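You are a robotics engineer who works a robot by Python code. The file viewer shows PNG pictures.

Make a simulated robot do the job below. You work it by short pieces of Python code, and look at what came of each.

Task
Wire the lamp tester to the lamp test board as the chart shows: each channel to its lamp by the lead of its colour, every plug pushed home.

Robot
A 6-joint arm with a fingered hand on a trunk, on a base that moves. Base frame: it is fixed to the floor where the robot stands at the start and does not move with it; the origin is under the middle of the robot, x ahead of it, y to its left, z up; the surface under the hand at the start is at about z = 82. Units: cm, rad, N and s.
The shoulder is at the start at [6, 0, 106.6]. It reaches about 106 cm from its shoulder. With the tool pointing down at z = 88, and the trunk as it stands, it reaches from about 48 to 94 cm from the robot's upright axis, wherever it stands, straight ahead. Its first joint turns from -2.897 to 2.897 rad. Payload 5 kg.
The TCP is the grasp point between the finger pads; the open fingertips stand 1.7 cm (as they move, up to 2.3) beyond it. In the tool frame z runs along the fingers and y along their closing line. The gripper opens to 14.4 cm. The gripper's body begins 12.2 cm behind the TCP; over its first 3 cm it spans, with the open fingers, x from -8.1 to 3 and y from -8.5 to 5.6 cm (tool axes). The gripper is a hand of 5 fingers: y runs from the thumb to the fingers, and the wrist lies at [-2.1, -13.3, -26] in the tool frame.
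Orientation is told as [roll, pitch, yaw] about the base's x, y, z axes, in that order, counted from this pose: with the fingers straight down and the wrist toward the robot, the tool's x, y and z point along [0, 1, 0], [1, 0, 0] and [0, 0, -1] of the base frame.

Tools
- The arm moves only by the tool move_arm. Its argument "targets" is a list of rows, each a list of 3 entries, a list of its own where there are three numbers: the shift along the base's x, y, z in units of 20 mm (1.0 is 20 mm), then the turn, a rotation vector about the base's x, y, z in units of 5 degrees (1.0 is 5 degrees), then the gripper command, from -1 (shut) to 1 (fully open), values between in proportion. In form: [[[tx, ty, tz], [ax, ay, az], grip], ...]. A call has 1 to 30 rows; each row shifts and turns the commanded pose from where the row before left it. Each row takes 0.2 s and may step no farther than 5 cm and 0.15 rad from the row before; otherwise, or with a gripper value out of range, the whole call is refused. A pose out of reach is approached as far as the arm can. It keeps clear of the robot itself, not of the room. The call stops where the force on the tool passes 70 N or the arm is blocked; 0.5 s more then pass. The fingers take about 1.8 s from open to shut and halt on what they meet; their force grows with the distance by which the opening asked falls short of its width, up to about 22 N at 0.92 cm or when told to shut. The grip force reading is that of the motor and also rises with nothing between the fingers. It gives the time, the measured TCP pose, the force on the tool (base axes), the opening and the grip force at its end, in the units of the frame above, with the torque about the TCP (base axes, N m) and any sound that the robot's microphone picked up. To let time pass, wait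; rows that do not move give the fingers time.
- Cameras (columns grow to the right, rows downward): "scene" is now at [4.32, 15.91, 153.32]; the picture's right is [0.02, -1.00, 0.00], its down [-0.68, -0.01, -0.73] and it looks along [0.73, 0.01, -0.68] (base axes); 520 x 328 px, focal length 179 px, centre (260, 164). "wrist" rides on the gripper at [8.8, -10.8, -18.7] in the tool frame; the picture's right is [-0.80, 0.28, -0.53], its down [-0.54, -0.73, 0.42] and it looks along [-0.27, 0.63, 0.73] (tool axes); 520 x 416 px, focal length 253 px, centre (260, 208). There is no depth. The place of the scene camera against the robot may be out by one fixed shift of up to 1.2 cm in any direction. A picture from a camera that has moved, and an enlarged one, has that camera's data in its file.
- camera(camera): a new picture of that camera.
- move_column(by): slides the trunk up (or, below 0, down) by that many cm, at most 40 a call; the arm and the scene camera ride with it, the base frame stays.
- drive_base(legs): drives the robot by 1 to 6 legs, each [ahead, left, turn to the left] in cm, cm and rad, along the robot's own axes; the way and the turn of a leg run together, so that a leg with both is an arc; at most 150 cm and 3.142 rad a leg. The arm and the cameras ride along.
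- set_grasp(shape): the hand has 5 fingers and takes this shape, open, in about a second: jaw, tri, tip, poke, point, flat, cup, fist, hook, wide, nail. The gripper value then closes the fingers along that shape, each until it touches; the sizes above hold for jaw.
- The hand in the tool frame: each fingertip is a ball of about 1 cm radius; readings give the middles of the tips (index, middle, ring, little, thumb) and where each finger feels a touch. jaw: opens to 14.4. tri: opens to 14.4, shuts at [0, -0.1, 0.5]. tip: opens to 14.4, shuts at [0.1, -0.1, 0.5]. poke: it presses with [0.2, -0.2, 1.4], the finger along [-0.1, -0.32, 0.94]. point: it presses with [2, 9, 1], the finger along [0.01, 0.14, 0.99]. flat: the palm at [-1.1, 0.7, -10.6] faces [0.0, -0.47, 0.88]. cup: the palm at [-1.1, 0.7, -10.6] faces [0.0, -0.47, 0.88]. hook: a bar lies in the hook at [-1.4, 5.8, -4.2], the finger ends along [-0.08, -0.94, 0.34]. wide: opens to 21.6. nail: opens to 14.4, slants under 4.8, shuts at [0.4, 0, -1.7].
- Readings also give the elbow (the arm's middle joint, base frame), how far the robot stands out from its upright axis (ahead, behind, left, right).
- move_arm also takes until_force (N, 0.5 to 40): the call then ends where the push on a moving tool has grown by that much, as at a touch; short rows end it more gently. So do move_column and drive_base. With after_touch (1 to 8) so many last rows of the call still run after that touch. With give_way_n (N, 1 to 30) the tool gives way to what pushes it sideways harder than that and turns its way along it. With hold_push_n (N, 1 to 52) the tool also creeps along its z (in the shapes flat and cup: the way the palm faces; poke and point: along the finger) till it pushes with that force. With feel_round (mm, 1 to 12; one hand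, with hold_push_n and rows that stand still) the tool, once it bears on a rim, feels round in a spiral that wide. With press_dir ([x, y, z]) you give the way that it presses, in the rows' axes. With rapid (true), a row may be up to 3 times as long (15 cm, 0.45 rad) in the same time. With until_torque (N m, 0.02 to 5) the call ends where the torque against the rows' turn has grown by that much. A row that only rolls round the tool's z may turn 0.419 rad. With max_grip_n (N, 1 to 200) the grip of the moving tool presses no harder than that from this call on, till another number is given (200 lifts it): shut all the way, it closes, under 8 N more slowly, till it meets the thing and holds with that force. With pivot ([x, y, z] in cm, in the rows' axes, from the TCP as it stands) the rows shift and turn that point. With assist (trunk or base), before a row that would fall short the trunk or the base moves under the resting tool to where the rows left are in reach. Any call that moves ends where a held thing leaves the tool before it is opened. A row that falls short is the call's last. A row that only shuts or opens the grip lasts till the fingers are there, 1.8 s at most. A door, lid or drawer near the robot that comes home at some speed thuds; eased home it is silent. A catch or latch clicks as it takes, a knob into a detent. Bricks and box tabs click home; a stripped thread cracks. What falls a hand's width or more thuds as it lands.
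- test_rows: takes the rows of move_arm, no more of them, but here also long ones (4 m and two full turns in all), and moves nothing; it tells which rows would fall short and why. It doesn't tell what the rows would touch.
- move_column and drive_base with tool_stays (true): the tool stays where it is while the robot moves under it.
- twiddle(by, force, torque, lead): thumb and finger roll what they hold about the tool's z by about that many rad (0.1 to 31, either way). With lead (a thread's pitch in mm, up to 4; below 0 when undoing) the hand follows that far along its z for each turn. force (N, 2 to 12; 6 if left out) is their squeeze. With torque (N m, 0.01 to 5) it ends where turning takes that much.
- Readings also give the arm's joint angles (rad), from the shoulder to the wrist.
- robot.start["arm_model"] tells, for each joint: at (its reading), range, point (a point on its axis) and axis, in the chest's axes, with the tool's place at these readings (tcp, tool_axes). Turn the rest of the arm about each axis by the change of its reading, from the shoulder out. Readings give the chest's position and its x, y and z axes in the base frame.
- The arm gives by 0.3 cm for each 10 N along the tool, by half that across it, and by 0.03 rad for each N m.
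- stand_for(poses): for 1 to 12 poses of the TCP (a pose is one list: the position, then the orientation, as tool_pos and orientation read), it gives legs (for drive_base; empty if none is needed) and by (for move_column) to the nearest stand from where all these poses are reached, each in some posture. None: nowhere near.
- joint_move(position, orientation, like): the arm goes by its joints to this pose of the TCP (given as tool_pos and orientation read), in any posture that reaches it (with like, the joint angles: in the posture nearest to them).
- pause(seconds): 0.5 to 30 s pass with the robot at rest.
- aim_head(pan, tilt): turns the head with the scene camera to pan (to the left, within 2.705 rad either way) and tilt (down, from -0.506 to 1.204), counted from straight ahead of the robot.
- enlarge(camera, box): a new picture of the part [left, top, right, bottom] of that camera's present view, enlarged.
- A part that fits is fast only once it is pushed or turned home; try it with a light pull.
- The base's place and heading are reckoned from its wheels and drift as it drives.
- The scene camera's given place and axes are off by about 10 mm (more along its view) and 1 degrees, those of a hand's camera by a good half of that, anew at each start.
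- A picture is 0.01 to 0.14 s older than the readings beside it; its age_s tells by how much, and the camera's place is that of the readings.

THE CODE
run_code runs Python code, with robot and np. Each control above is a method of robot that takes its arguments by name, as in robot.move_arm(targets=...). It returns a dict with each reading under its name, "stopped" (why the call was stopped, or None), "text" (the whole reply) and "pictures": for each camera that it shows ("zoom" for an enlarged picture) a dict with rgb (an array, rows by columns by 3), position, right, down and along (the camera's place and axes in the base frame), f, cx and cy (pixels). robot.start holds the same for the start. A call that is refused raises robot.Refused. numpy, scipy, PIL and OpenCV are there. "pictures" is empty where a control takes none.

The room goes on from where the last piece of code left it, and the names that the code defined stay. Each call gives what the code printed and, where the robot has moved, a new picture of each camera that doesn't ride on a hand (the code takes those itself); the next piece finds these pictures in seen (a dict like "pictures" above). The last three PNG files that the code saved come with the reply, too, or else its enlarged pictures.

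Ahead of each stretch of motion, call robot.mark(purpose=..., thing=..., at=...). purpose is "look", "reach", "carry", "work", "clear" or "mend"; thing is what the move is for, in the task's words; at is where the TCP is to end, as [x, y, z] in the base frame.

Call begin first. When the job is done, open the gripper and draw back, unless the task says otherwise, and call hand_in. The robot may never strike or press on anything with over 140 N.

Request:
begin()

```text
The code runs in /workdir/runs/start0.
clock: 0.0
tool_pos: [46.59, 32.84, 114.97]
orientation: [0.0, 0.001, -0.001]
contact_force: [-0.5, -0.8, 0.7]
wrist_torque: [0.02, -0.02, 0.02]
gripper_width: 14.39
grasp_force: 0.1
shape: jaw
fingertips: [[0.91, 8.16, 0.54], [-1.53, 8.25, 0.65], [-3.93, 8.27, -0.01], [-6.17, 8.05, -2.61], [0.02, -8.28, 0.26]]
joint angles: [-0.843, -0.119, 0.0, 1.812, -0.885, 1.237, 0.681]
elbow: [5.72, -0.18, 142.08]
trunk travel left (down, up): [-47.5, 11.5]
robot x, y, heading: [0.04, 0.13, -0.001]
stands out: [57.3, 31.9, 43.3, 31.9]
chest position: [0.03, 0.17, 106.56]
chest axes: [[1.0, 0.0, -0.0004], [0.0, 1.0, -0.0011], [0.0004, 0.0011, 1.0]]
head pan, tilt: [0.016, 0.752]
at 0 s; pictures: scene
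```

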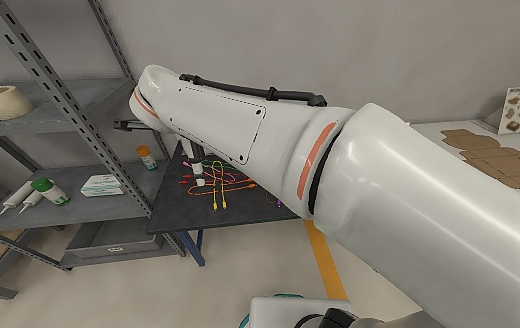

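```python
import numpy as np
from PIL import Image
print(robot.start.keys())
print(robot.start['arm_model'])
r=robot.camera(camera='wrist')
p=r['pictures']['wrist']
print({k:v for k,v in p.items() if k!='rgb'})
Image.fromarray(p['rgb']).resize((1040,832),Image.LANCZOS).save('w.png')
z=robot.enlarge(camera='scene',box=[150,120,320,240])
Image.fromarray(z['pictures']['zoom']['rgb']).save('z.png')
print(z['pictures']['zoom']['rgb'].shape)
print({k:v for k,v in z['pictures']['zoom'].items() if k!='rgb'})
```

```text
dict_keys(['stopped', 'text', 'clock', 'tool_pos', 'orientation', 'contact_force', 'wrist_torque', 'gripper_width', 'grasp_force', 'shape', 'fingertips', 'joint angles', 'elbow', 'trunk travel left (down, up)', 'robot x, y, heading', 'stands out', 'chest position', 'chest axes', 'head pan, tilt', 'pictures', 'arm_model'])
{'at': [-0.84387, -0.11833, 0.0, 1.81235, -0.88541, 1.23761, 0.68015], 'range': [[-2.86234, 2.86234], [-1.46608, 2.05949], [0.0, 0.0], [0.03491, 2.56563], [-2.86234, 2.86234], [-2.86234, 2.86234], [-3.00197, 3.00197]], 'point': [[5.97, -0.1, -17.14], [5.96, -0.12, 0.03], [5.13, -1.07, 10.56], [5.76, -0.37, 35.61], [14.74, 9.72, 37.9], [33.14, 30.41, 34.49], [37.35, 30.42, 28.9]], 'axis': [[0.0004, 0.0011, -1.0], [-0.7472, 0.6646, 0.0005], [0.0, 0.0, 0.0], [-0.7472, 0.6646, 0.0005], [0.6596, 0.7417, -0.122], [-0.1343, 0.6743, -0.7261], [0.6017, 0.0014, -0.7987]], 'slides': [False, False, False, False, False, False, False], 'tcp': [46.47, 32.59, 8.47], 'tool_axes': [[-0.0003, 1.0, 0.0016], [1.0, 0.0003, -0.0002], [-0.0002, 0.0016, -1.0]]}
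{'position': array([ 35.98,  41.58, 133.58]), 'right': array([ 0.2846, -0.7958,  0.5346]), 'down': array([-0.7259, -0.5431, -0.422 ]), 'along': array([ 0.6261, -0.268 , -0.7322]), 'f': 252.7, 'cx': 260.0, 'cy': 208.0, 'age_s': 0.025}
(328, 520, 3)
{'position': array([  4.32,  15.91, 153.32]), 'right': array([ 0.0156, -0.9999,  0.0011]), 'down': array([-0.6831, -0.0115, -0.7303]), 'along': array([ 0.7302,  0.0106, -0.6832]), 'f': 488.2, 'cx': 328.3, 'cy': 120.3, 'age_s': 0.023}
at 0 s; pictures: w.png, z.png
```

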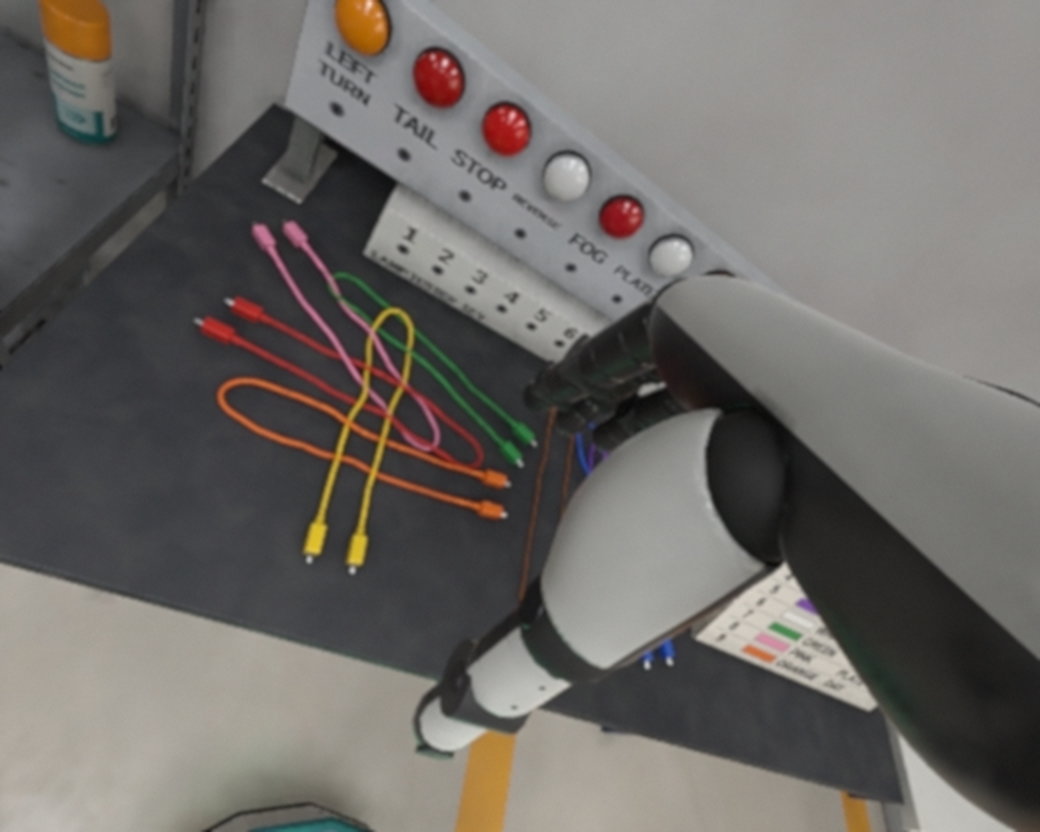

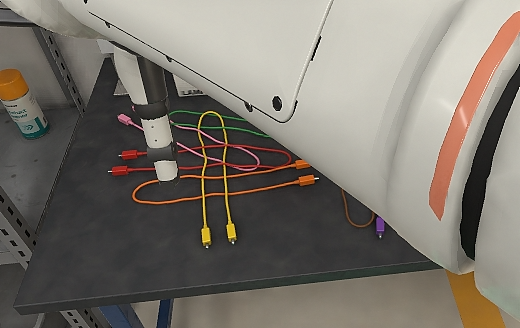

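```python
def zoom(cam,box,name,scale=2):
    z=robot.enlarge(camera=cam,box=box)['pictures']['zoom']
    im=Image.fromarray(z['rgb'])
    if scale!=1: im=im.resize((int(im.width*scale),int(im.height*scale)),Image.LANCZOS)
    im.save(name)
    return z
w0=p
z1=zoom('wrist',[130,0,390,208],'a.png')
z2=zoom('wrist',[90,90,310,300],'b.png')
z3=zoom('wrist',[300,250,460,378],'c.png')
```

```text
at 0 s; pictures: a.png, b.png, c.png
```

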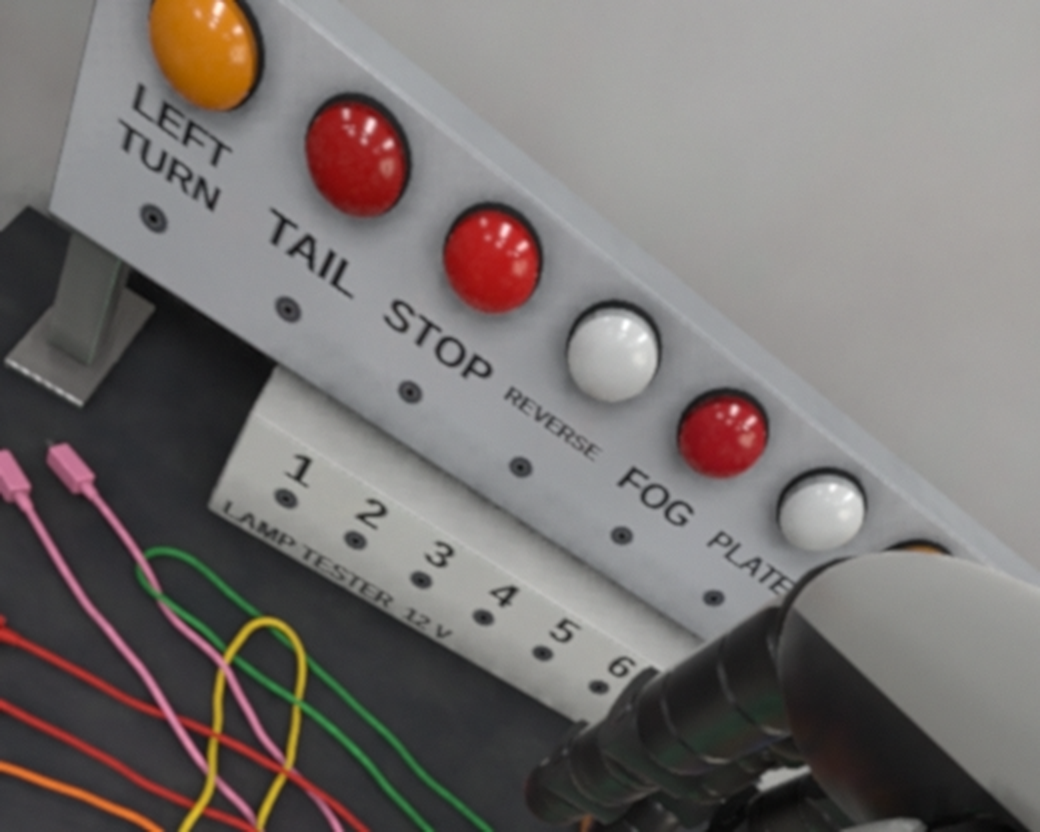

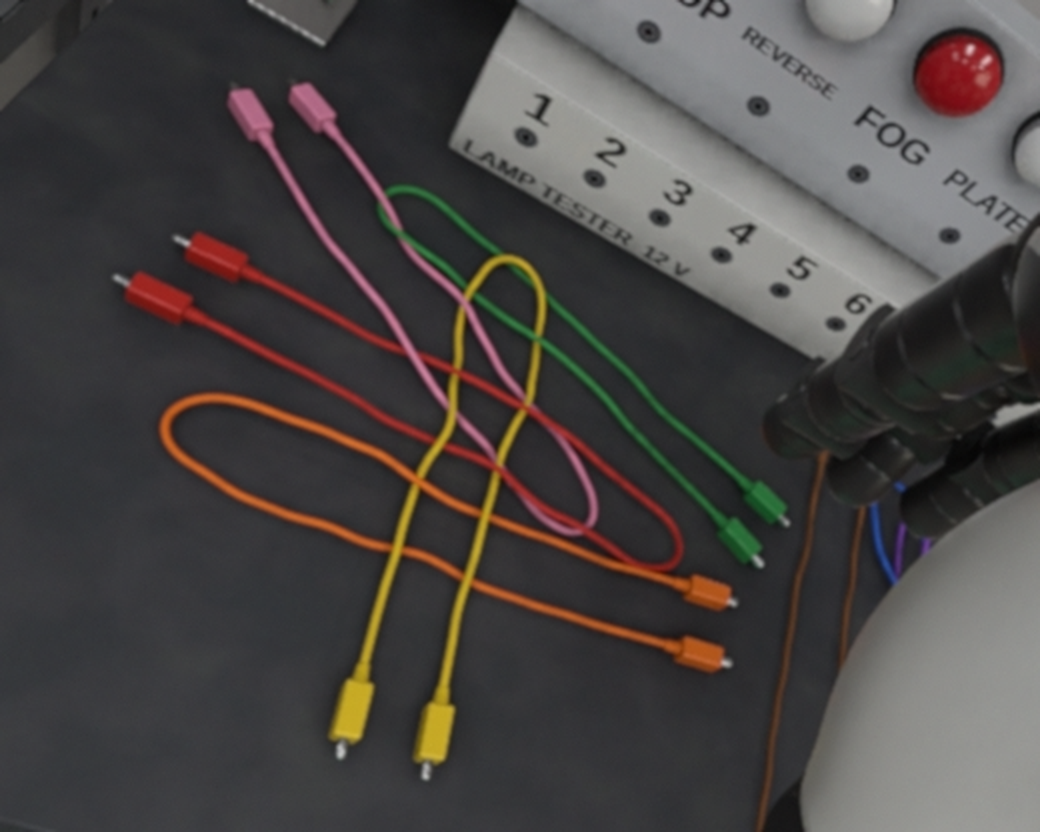

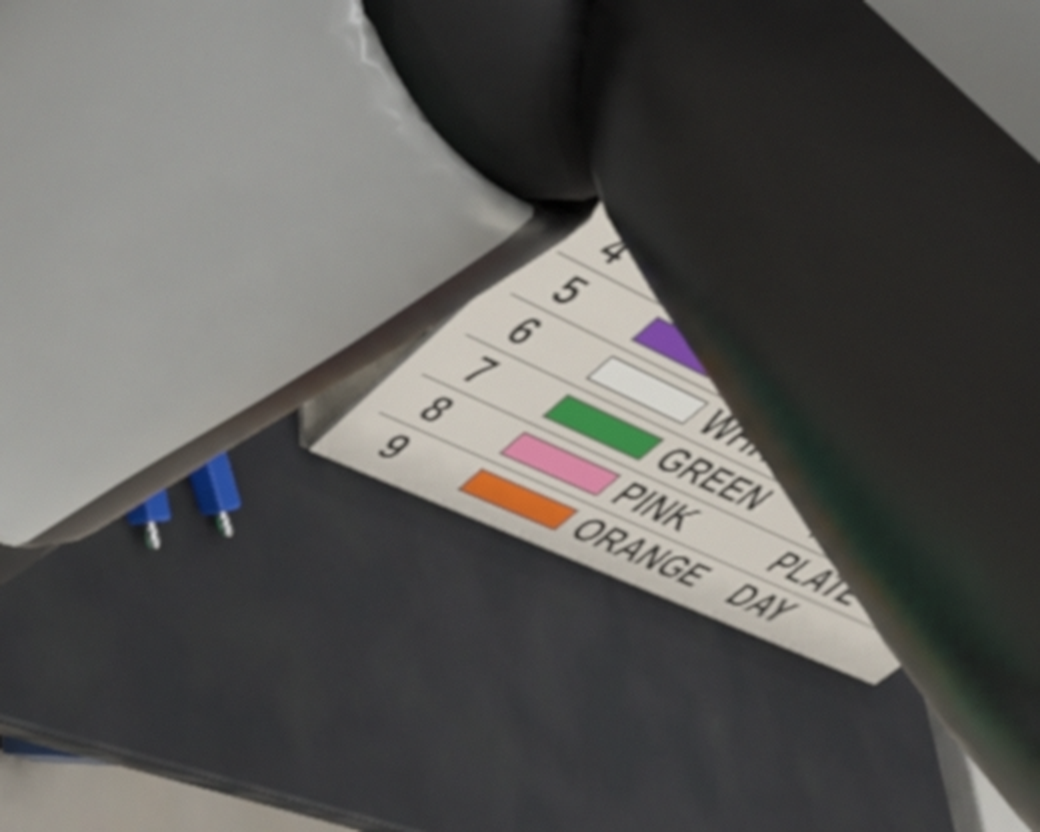

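```python
np.set_printoptions(precision=2,suppress=True,linewidth=150)
def ray(p,u,v):
    d=np.array(p['along'])+np.array(p['right'])*(u-p['cx'])/p['f']+np.array(p['down'])*(v-p['cy'])/p['f']
    return np.array(p['position'],float),d/np.linalg.norm(d)
def onz(p,u,v,z):
    o,d=ray(p,u,v); return o+d*(z-o[2])/d[2]
def proj(p,X):
    X=np.asarray(X,float)-np.array(p['position'])
    a=X@np.array(p['along'])
    return np.stack([p['cx']+p['f']*(X@np.array(p['right']))/a,p['cy']+p['f']*(X@np.array(p['down']))/a],-1)
def tri(obs):
    A=np.zeros((3,3));b=np.zeros(3)
    for p,u,v in obs:
        o,d=ray(p,u,v);M=np.eye(3)-np.outer(d,d);A+=M;b+=M@o
    X=np.linalg.solve(A,b)
    return X,[np.linalg.norm(np.cross(X-ray(p,u,v)[0],ray(p,u,v)[1])) for p,u,v in obs]
s0=robot.start['pictures']['scene']
zs=z['pictures']['zoom'] if 'pictures' in z else z
for n,(u,v) in dict(y1=(315,540),y2=(357,551),o1=(492,511),o2=(497,479),r1=(217,329),r2=(246,310),p1=(263,237),p2=(295,234),g1=(511,452),g2=(523,433),testerL=(364,252),tester6=(555,362),foot=(298,203),corner=(275,103),edgeL=(0,560),edgeR=(900,800),chartFL=(694,637),chartFR=(870,710),blue=(647,660)).items():
    print(n,onz(w0,u/2,v/2,82.5))
print(tri([(w0,315/2,540/2),(zs,206,236)]))
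print(tri([(w0,357/2,551/2),(zs,231,232)]))
print(tri([(w0,492/2,511/2),(zs,307,180)]))
print(tri([(w0,217/2,329/2),(zs,120,170)]))
```

```text
y1 [52.12 37.77 82.5 ]
y2 [53.07 33.73 82.5 ]
o1 [64.76 21.78 82.5 ]
o2 [68.98 22.67 82.5 ]
r1 [66.23 57.35 82.5 ]
r2 [70.13 56.76 82.5 ]
p1 [80.12 61.25 82.5 ]
p2 [83.47 59.18 82.5 ]
g1 [73.66 22.22 82.5 ]
g2 [77.45 21.58 82.5 ]
testerL [87.97 51.92 82.5 ]
tester6 [92.82 20.75 82.5 ]
foot [88.21 61.67 82.5 ]
corner [101.59  73.36  82.5 ]
edgeL [40.59 56.   82.5 ]
edgeR [ 58.63 -58.79  82.5 ]
chartFL [ 64.33 -12.76  82.5 ]
chartFR [ 69.69 -53.86  82.5 ]
blue [58.1  -4.95 82.5 ]
(array([52.6 , 37.78, 80.38]), [np.float64(0.24054356166523155), np.float64(0.24054356166522572)])
(array([53.59, 33.56, 80.29]), [np.float64(0.2695153393102937), np.float64(0.2695153393102976)])
(array([66.08, 20.86, 79.76]), [np.float64(0.21375484001096812), np.float64(0.2137548400109516)])
(array([67.85, 58.23, 79.71]), [np.float64(0.033694843618835416), np.float64(0.0336948436188238)])
at 0 s; pictures: none, as the robot has not moved
```

```python
from scipy.spatial.transform import Rotation as Rot
from scipy.optimize import least_squares
AM=robot.start['arm_model']
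R0=np.array([[0,1,0],[1,0,0],[0,0,-1.]]).T
def ori2R(o): return Rot.from_euler('xyz',o).as_matrix()@R0
def R2ori(R): return Rot.from_matrix(R@R0.T).as_euler('xyz')
_q0=np.array(AM['at']);_P=np.array(AM['point']);_A=np.array(AM['axis']);_rng=np.array(AM['range'])
_T=np.array(AM['tcp']);_R=np.array(AM['tool_axes']).T
U_,_,V_=np.linalg.svd(_R);_R=U_@V_
JI=[0,1,3,4,5,6]
def fk(q,pts=False):
    R=np.eye(3);t=np.zeros(3);P=[]
    for i in JI:
        P.append(R@_P[i]+t)
        a=_A[i]/np.linalg.norm(_A[i])
        Ri=Rot.from_rotvec(a*(q[i]-_q0[i])).as_matrix()
        t=t+R@(_P[i]-Ri@_P[i]);R=R@Ri
    if pts: return R@_T+t,R@_R,np.array(P)
    return R@_T+t,R@_R
print(fk(np.array(robot.start['joint angles'])))
def rows_to(p0,R_0,p1,R1,g0,g1=None,step=4.0,astep=0.13,n=None):
    g1=g0 if g1 is None else g1
    d=np.array(p1,float)-p0; rv=Rot.from_matrix(R1@R_0.T).as_rotvec()
    if n is None: n=max(1,int(np.ceil(max(np.linalg.norm(d)/step,np.linalg.norm(rv)/astep))))
    return [[(d/n/2).tolist(),(rv/n/np.radians(5)).tolist(),float(g0+(g1-g0)*(i+1)/n)] for i in range(n)]
P=np.array(robot.start['tool_pos']);R=ori2R(robot.start['orientation'])
rows=rows_to(P,R,[50,-32,115],ori2R([0,0,-0.3]),1)
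print(robot.test_rows(targets=rows)['text'])
z=zoom('scene',[0,0,260,164],'a.png')
z=zoom('scene',[340,60,520,200],'b.png')
```

```text
(array([46.5 , 32.58,  8.53]), array([[ 0.,  1.,  0.],
       [ 1., -0.,  0.],
       [ 0.,  0., -1.]]))
every row is in reach
fingertips at the last pose, as now bent (base frame): [[57.9, -33.6, 114.5], [57.3, -36.0, 114.4], [56.7, -38.2, 115.0], [55.8, -40.2, 117.6], [42.0, -29.6, 114.7]]
at 0 s; pictures: scene, a.png, b.png
```

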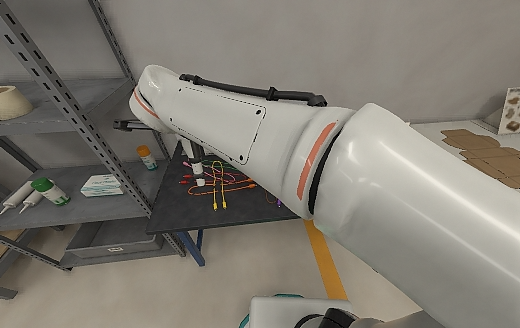

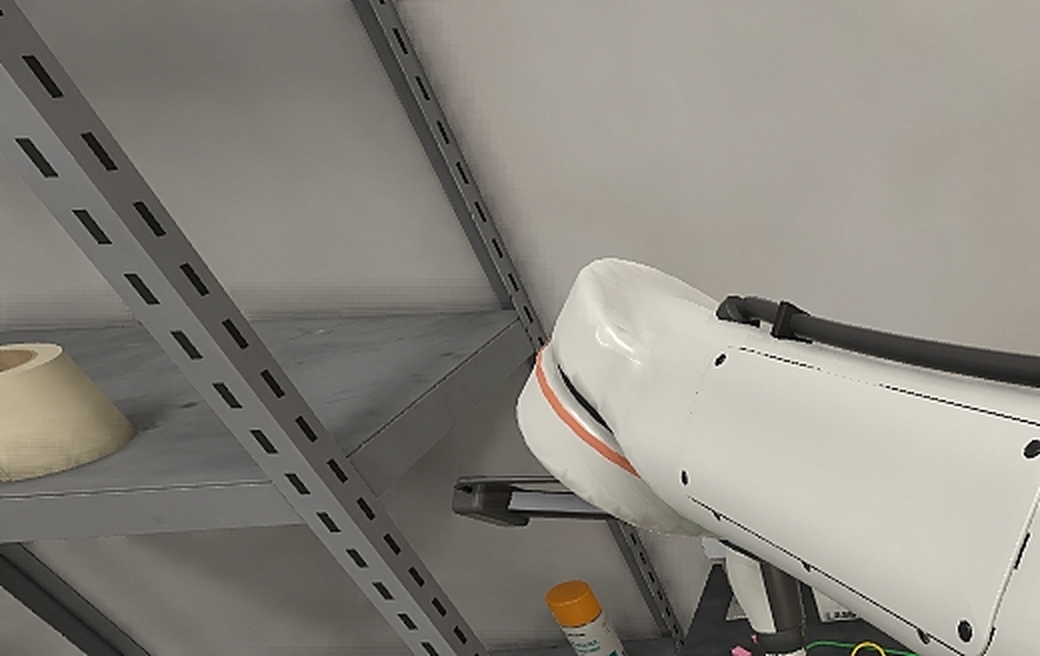

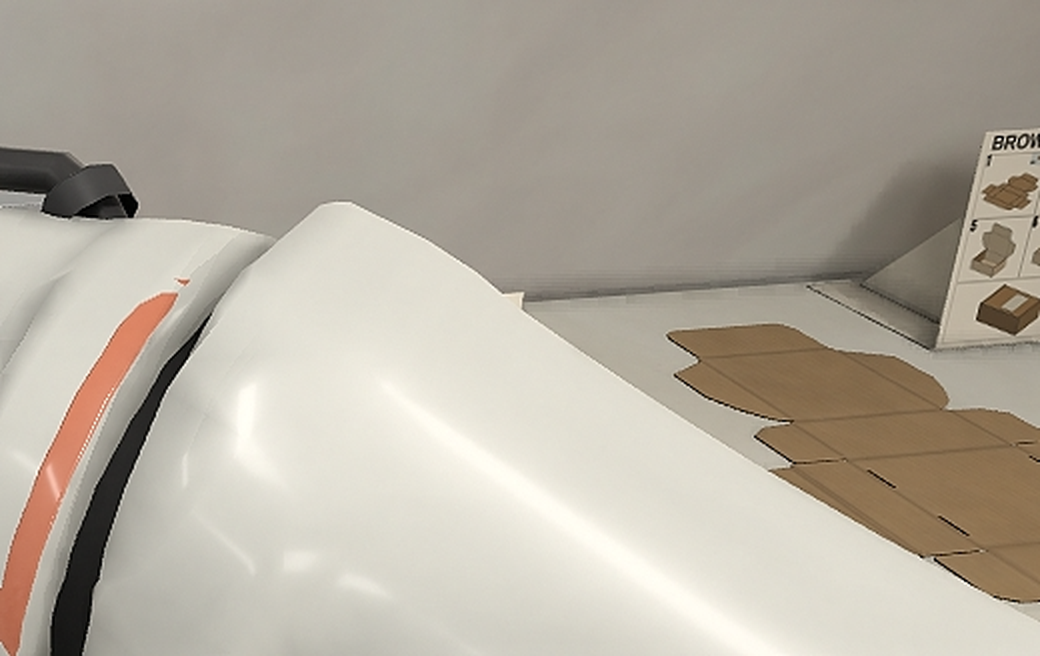

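```python
LOG=[]
def show(r):
    print('t',r['clock'],'pos',r['tool_pos'],'ori',r['orientation'],'F',r['contact_force'],'T',r['wrist_torque'],'w',r['gripper_width'],'gf',r['grasp_force'],'stop',r['stopped'])
def wpic(name=None,scale=2):
    r=robot.camera(camera='wrist');p=r['pictures']['wrist']
    if name: Image.fromarray(p['rgb']).resize((520*scale,416*scale),Image.LANCZOS).save(name)
    return p
def hires(cam,k=3,name=None):
    # mosaic of enlargements: one sharp picture, k times the size
    W,H=(520,416) if cam=='wrist' else (520,328)
    base=robot.camera(camera=cam)['pictures'][cam]
    import cv2
    out=np.zeros((H*k,W*k,3),np.uint8)
    big=dict(base);big.update(f=base['f']*k,cx=base['cx']*k,cy=base['cy']*k)
    xs=np.linspace(0,W,k+1).round().astype(int);ys=np.linspace(0,H,k+1).round().astype(int)
    for i in range(k):
        for j in range(k):
            z=robot.enlarge(camera=cam,box=[int(xs[i]),int(ys[j]),int(xs[i+1]),int(ys[j+1])])['pictures']['zoom']
            s=z['f']/big['f']
            M=np.array([[s,0,z['cx']-s*big['cx']+0.5*s-0.5],[0,s,z['cy']-s*big['cy']+0.5*s-0.5]])
            t=cv2.warpAffine(z['rgb'],M,(W*k,H*k),flags=cv2.INTER_CUBIC|cv2.WARP_INVERSE_MAP,borderMode=cv2.BORDER_REPLICATE)
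            out[ys[j]*k:ys[j+1]*k,xs[i]*k:xs[i+1]*k]=t[ys[j]*k:ys[j+1]*k,xs[i]*k:xs[i+1]*k]
    big['rgb']=out
    if name: Image.fromarray(out).save(name)
    return big
W0=hires('wrist',4)
S0=hires('scene',4)
robot.mark(purpose='look',thing='chart',at=[50,-32,115])
r=robot.set_grasp(shape='nail');print(r['text'])
P=np.array(r['tool_pos']);R=ori2R(r['orientation'])
r=robot.move_arm(targets=rows_to(P,R,[50,-3,115],ori2R([0,0,0]),1,-0.5));print(r['text'])
W1=hires('wrist',4)
Image.fromarray(W1['rgb']).resize((1560,1248),Image.LANCZOS).save('a.png')
```

```text
clock: 0.9
tool_pos: [46.62, 32.87, 115.02]
orientation: [-0.002, 0.001, -0.001]
contact_force: [0.2, 0.1, -0.2]
wrist_torque: [0.01, 0.02, 0.01]
gripper_width: 13.98
grasp_force: 0.0
shape: nail
fingertips: [[0.1, 7.58, 0.66], [-1.28, -0.51, -5.99], [-3.67, -1.16, -7.61], [-5.18, -1.24, -8.0], [0.02, -8.28, 0.26]]
joint angles: [-0.845, -0.115, 0.0, 1.808, -0.888, 1.241, 0.679]
elbow: [5.85, 0.02, 142.34]
trunk travel left (down, up): [-47.5, 11.5]
robot x, y, heading: [0.04, 0.13, -0.001]
stands out: [55.5, 31.9, 43.4, 31.9]
chest position: [0.02, 0.17, 106.56]
chest axes: [[1.0, 0.0, -0.0003], [0.0, 1.0, -0.0011], [0.0003, 0.0011, 1.0]]
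head pan, tilt: [0.016, 0.752]
clock: 3.4
tool_pos: [50.02, -3.18, 114.99]
orientation: [0.004, 0.003, 0.003]
contact_force: [0.5, 0.3, -0.3]
wrist_torque: [0.01, 0.0, -0.02]
gripper_width: 4.48
grasp_force: 0.1
shape: nail
fingertips: [[0.26, 2.92, -1.69], [-1.4, -0.5, -6.65], [-3.51, -1.01, -7.82], [-5.04, -1.11, -8.79], [0.17, -3.27, -1.75]]
joint angles: [0.178, -0.396, 0.0, 2.056, -0.115, 0.995, -0.506]
elbow: [-3.66, 1.71, 140.81]
joints allow a turn about the tool's z of: [2.443, -1.745]
trunk travel left (down, up): [-47.5, 11.5]
robot x, y, heading: [0.04, 0.13, -0.001]
stands out: [58.8, 31.9, 31.9, 31.9]
chest position: [-0.04, -0.02, 106.59]
chest axes: [[1.0, 0.0001, -0.0003], [-0.0001, 1.0, -0.0003], [0.0003, 0.0003, 1.0]]
head pan, tilt: [0.016, 0.752]
at 3 s; pictures: scene, a.png
```

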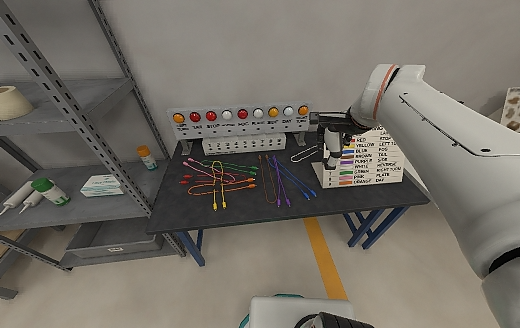

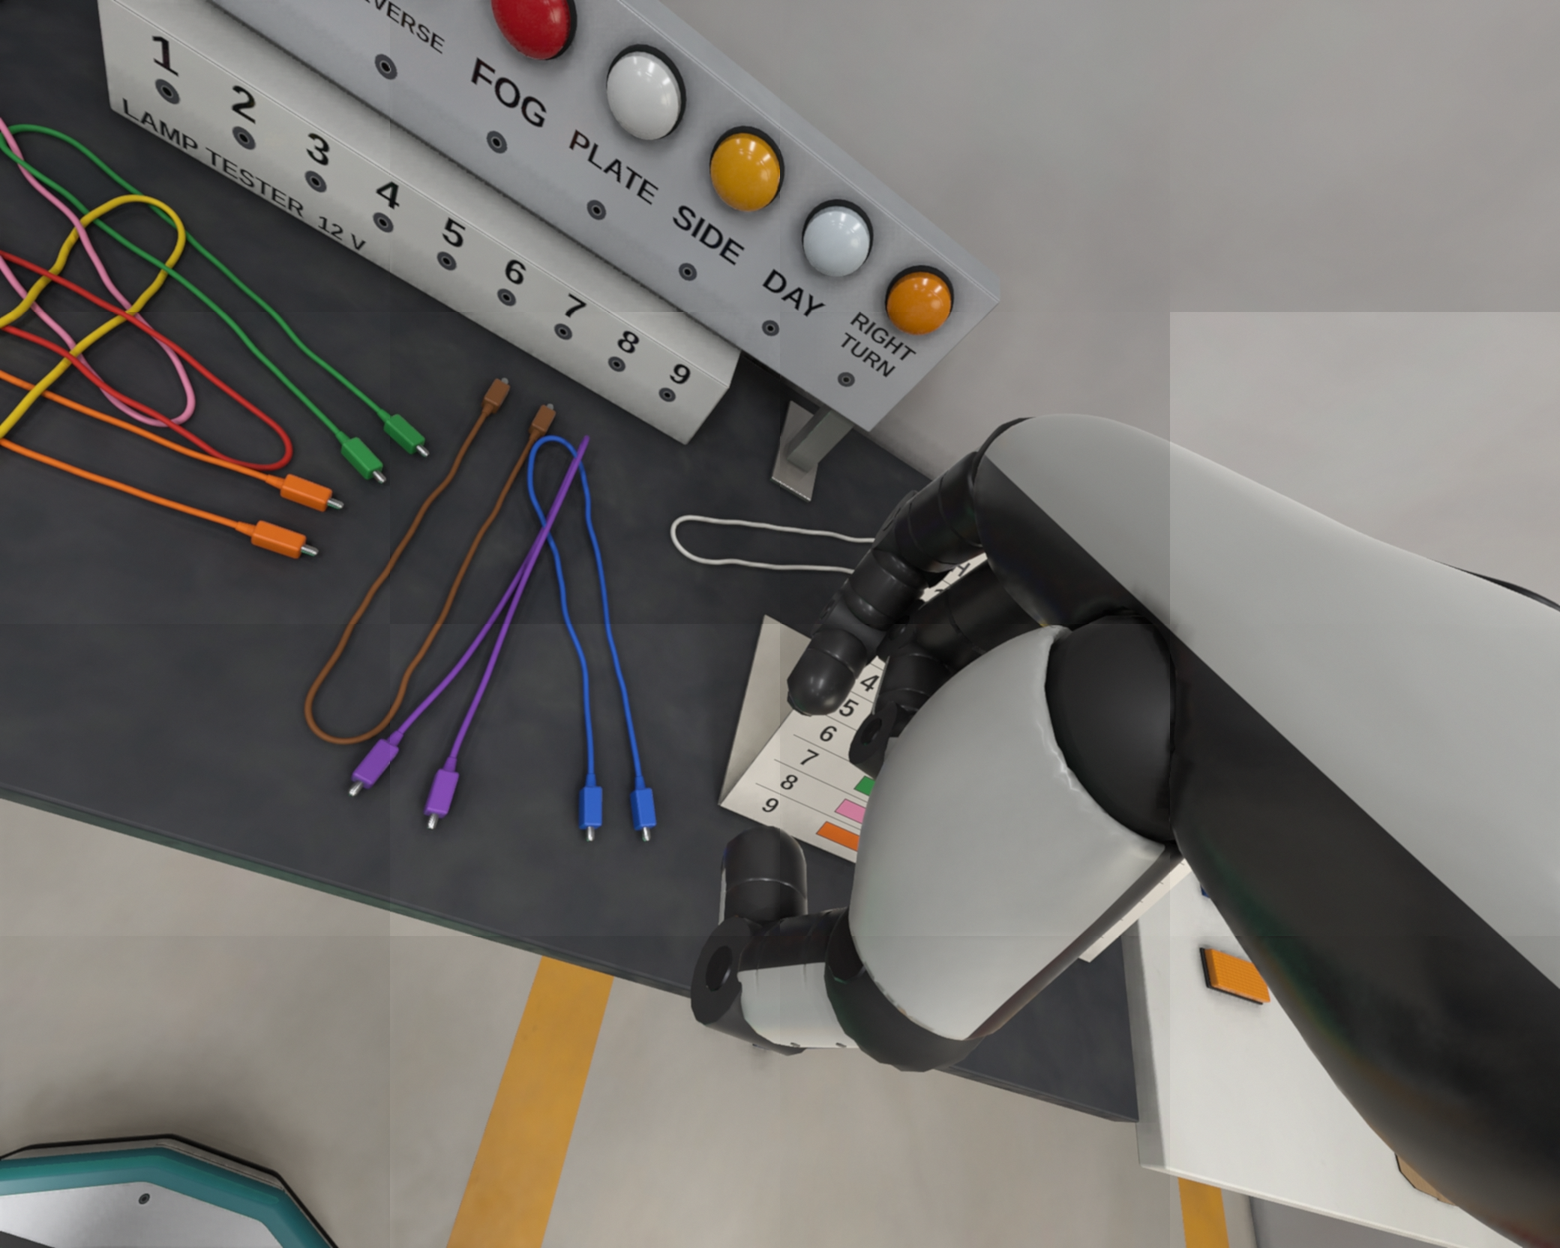

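```python
S1=hires('scene',6)
def crop(p,box,name,scale=1):
    im=Image.fromarray(p['rgb']).crop(box)
    im=im.resize((int(im.width*scale),int(im.height*scale)),Image.LANCZOS);im.save(name)
crop(S1,(900,600,2100,1320),'a.png',1.3)
crop(S1,(1740,660,2520,1200),'b.png',1.6)
```

```text
at 3 s; pictures: a.png, b.png
```

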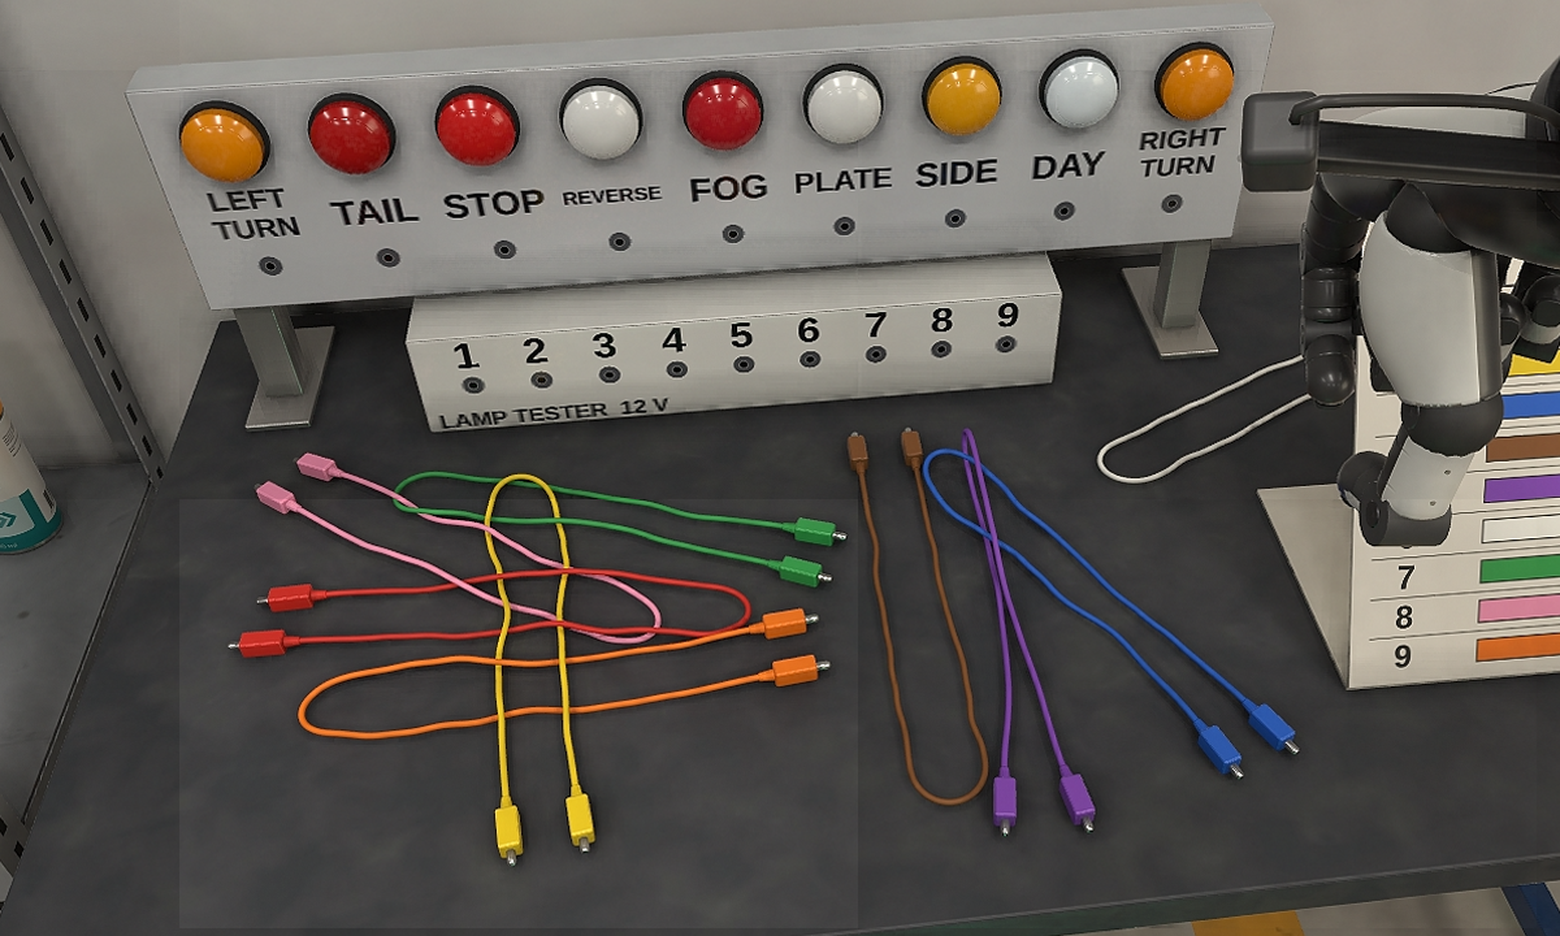

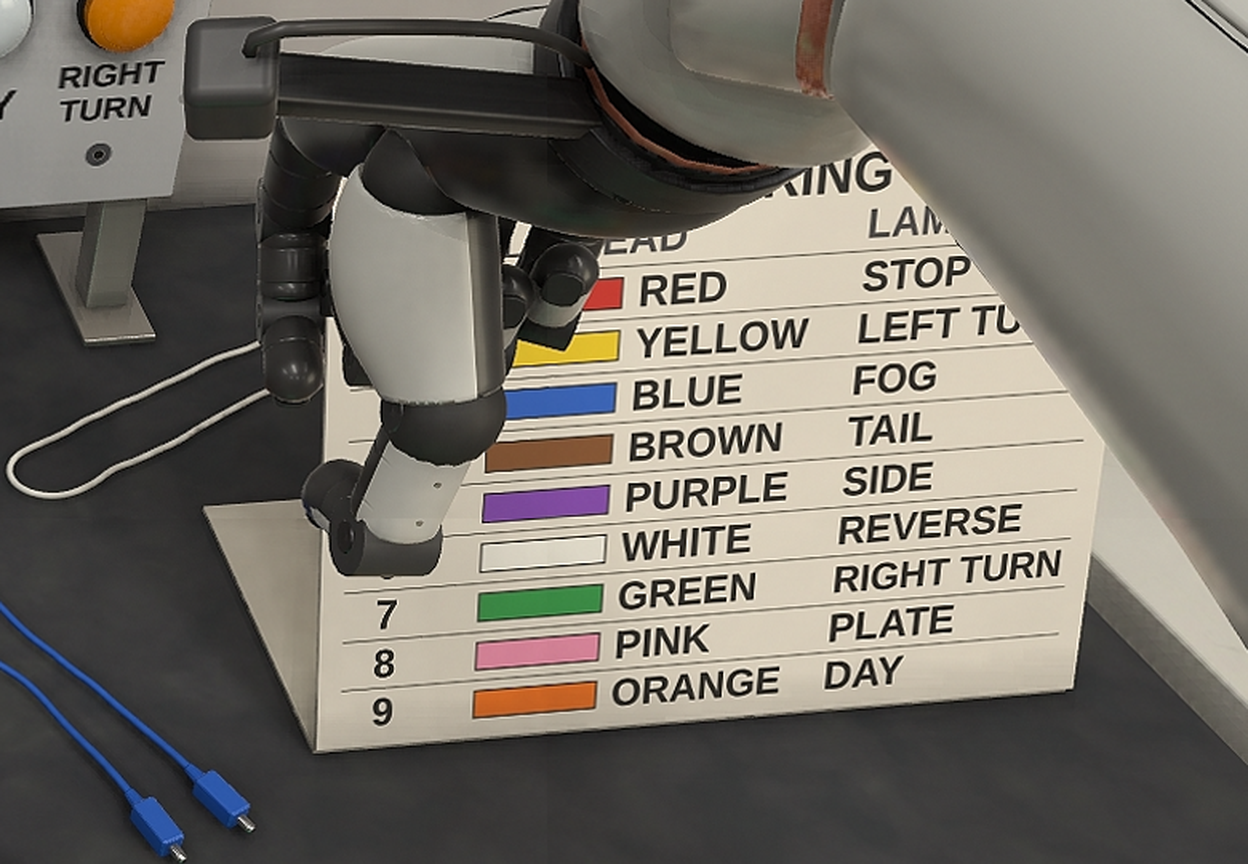

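```python
import cv2
W0['tool']=(np.array(robot.start['tool_pos']),ori2R(robot.start['orientation']))
W1['tool']=(np.array(r['tool_pos']),ori2R(r['orientation']))
def ring(p,u,v,rad):
    g=cv2.cvtColor(p['rgb'],cv2.COLOR_RGB2GRAY).astype(np.float32)
    u0,v0=int(u),int(v);k=int(rad*1.7)
    s=g[v0-k:v0+k+1,u0-k:u0+k+1]
    s=cv2.resize(s,None,fx=4,fy=4,interpolation=cv2.INTER_CUBIC)
    bg=np.percentile(s,80);fg=np.percentile(s,10)
    m=(s<(bg+fg)/2).astype(np.uint8)
    cs,_=cv2.findContours(m,cv2.RETR_EXTERNAL,cv2.CHAIN_APPROX_NONE)
    c=min([c for c in cs if len(c)>30],key=lambda c:np.linalg.norm(c[:,0].mean(0)-s.shape[0]/2))
    e=cv2.fitEllipse(c)
    return np.array([u0-k+(e[0][0]+.5)/4,v0-k+(e[0][1]+.5)/4]),np.array(e[1])/4,e[2]
LAMPS=['LEFT','TAIL','STOP','REVERSE','FOG','PLATE','SIDE','DAY','RIGHT']
gS={'LEFT':(270,266),'TAIL':(387,257),'STOP':(504,249),'REVERSE':(619,241),'FOG':(732,233),'PLATE':(844,226),'SIDE':(955,218),'DAY':(1064,210),'RIGHT':(1171,203),1:(473,385),2:(541,380),3:(609,374),4:(677,369),5:(743,364),6:(809,359),7:(875,354),8:(941,349),9:(1005,344)}
gW1={'REVERSE':(385,66),'FOG':(496,142),'PLATE':(596,209),'SIDE':(688,271),'DAY':(770,327),'RIGHT':(846,379),1:(167,91),2:(243,137),3:(315,181),4:(383,222),5:(446,260),6:(506,297),7:(563,331),8:(616,364),9:(667,394)}
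gW0={'LEFT':(336,109),'TAIL':(404,154),'STOP':(465,196),'REVERSE':(520,233),'FOG':(571,267),'PLATE':(617,299),1:(403,248),2:(438,270),3:(470,290),4:(502,308),5:(531,326),6:(559,343)}
oS={k:ring(S1,900+u/1.3,600+v/1.3,8)[0] for k,(u,v) in gS.items()}
oW1={k:ring(W1,u*4/3,v*4/3,14)[0] for k,(u,v) in gW1.items()}
oW0={k:ring(W0,u*2,v*2,12)[0] for k,(u,v) in gW0.items()}
for k in gS:
    ob=[(S1,*oS[k])]
    if k in oW1: ob.append((W1,*oW1[k]))
    if k in oW0: ob.append((W0,*oW0[k]))
    X,e=tri(ob)
    print(k,X,np.array(e), tri(ob[1:])[0] if len(ob)==3 else '')
print(ring(W1,446*4/3,260*4/3,14),ring(W1,596*4/3,209*4/3,14))
for W in (W0,W1):
    P,R=W['tool'];print(R.T@(W['position']-P),R.T@W['right'],R.T@W['down'],R.T@W['along'])
print(S1['position'],S1['along'],S0['position'],S0['along'])
```

```text
LEFT [96.05 63.38 91.86] [0.03 0.03] 
TAIL [97.03 54.3  92.09] [0.03 0.03] 
STOP [98.27 45.31 92.12] [0.03 0.03] 
REVERSE [96.39 36.31 94.25] [0.65 0.37 0.34] [96.33 36.65 94.32]
FOG [97.83 27.77 94.13] [0.78 0.48 0.35] [97.62 28.17 94.3 ]
PLATE [99.33 19.23 93.97] [0.91 0.61 0.35] [98.91 19.73 94.27]
SIDE [ 90.23  10.24 100.59] [0.23 0.23] 
DAY [ 85.15   3.4  104.43] [0.28 0.28] 
RIGHT [ 72.48  -0.5  112.78] [0.38 0.38] 
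1 [89.48 47.68 85.61] [0.54 0.3  0.28] [89.53 47.96 85.69]
2 [90.32 42.54 85.55] [0.61 0.35 0.29] [90.31 42.83 85.67]
3 [91.16 37.39 85.47] [0.67 0.41 0.3 ] [91.1  37.71 85.65]
4 [92.04 32.23 85.38] [0.74 0.47 0.31] [91.9  32.58 85.62]
5 [92.9  27.05 85.29] [0.81 0.53 0.31] [92.67 27.45 85.61]
6 [93.8  21.86 85.17] [0.88 0.61 0.31] [93.46 22.32 85.58]
7 [89.01 15.92 89.71] [0.49 0.49] 
8 [88.58 11.08 90.64] [0.55 0.55] 
9 [87.88  6.44 91.74] [0.63 0.63] 
(array([595.67, 348.16]), array([18.57, 30.1 ]), 132.89674377441406) (array([795.37, 280.01]), array([21.86, 29.37]), 140.5969696044922)
[  8.73 -10.64 -18.6 ] [-0.8   0.28 -0.53] [-0.54 -0.72  0.42] [-0.27  0.63  0.73]
[  8.75 -10.66 -18.72] [-0.8   0.28 -0.53] [-0.54 -0.72  0.42] [-0.27  0.63  0.73]
[  4.3   15.78 153.33] [ 0.73  0.01 -0.68] [  4.32  15.91 153.32] [ 0.73  0.01 -0.68]
at 3 s; pictures: none, as the robot has not moved
```

```python
crop(W0,(400,0,1500,900),'a.png',1.3)
crop(W1,(0,0,1500,900),'b.png',1)
crop(W1,(900,700,1400,1450),'c.png',1.5)
```

```text
at 3 s; pictures: a.png, b.png, c.png
```

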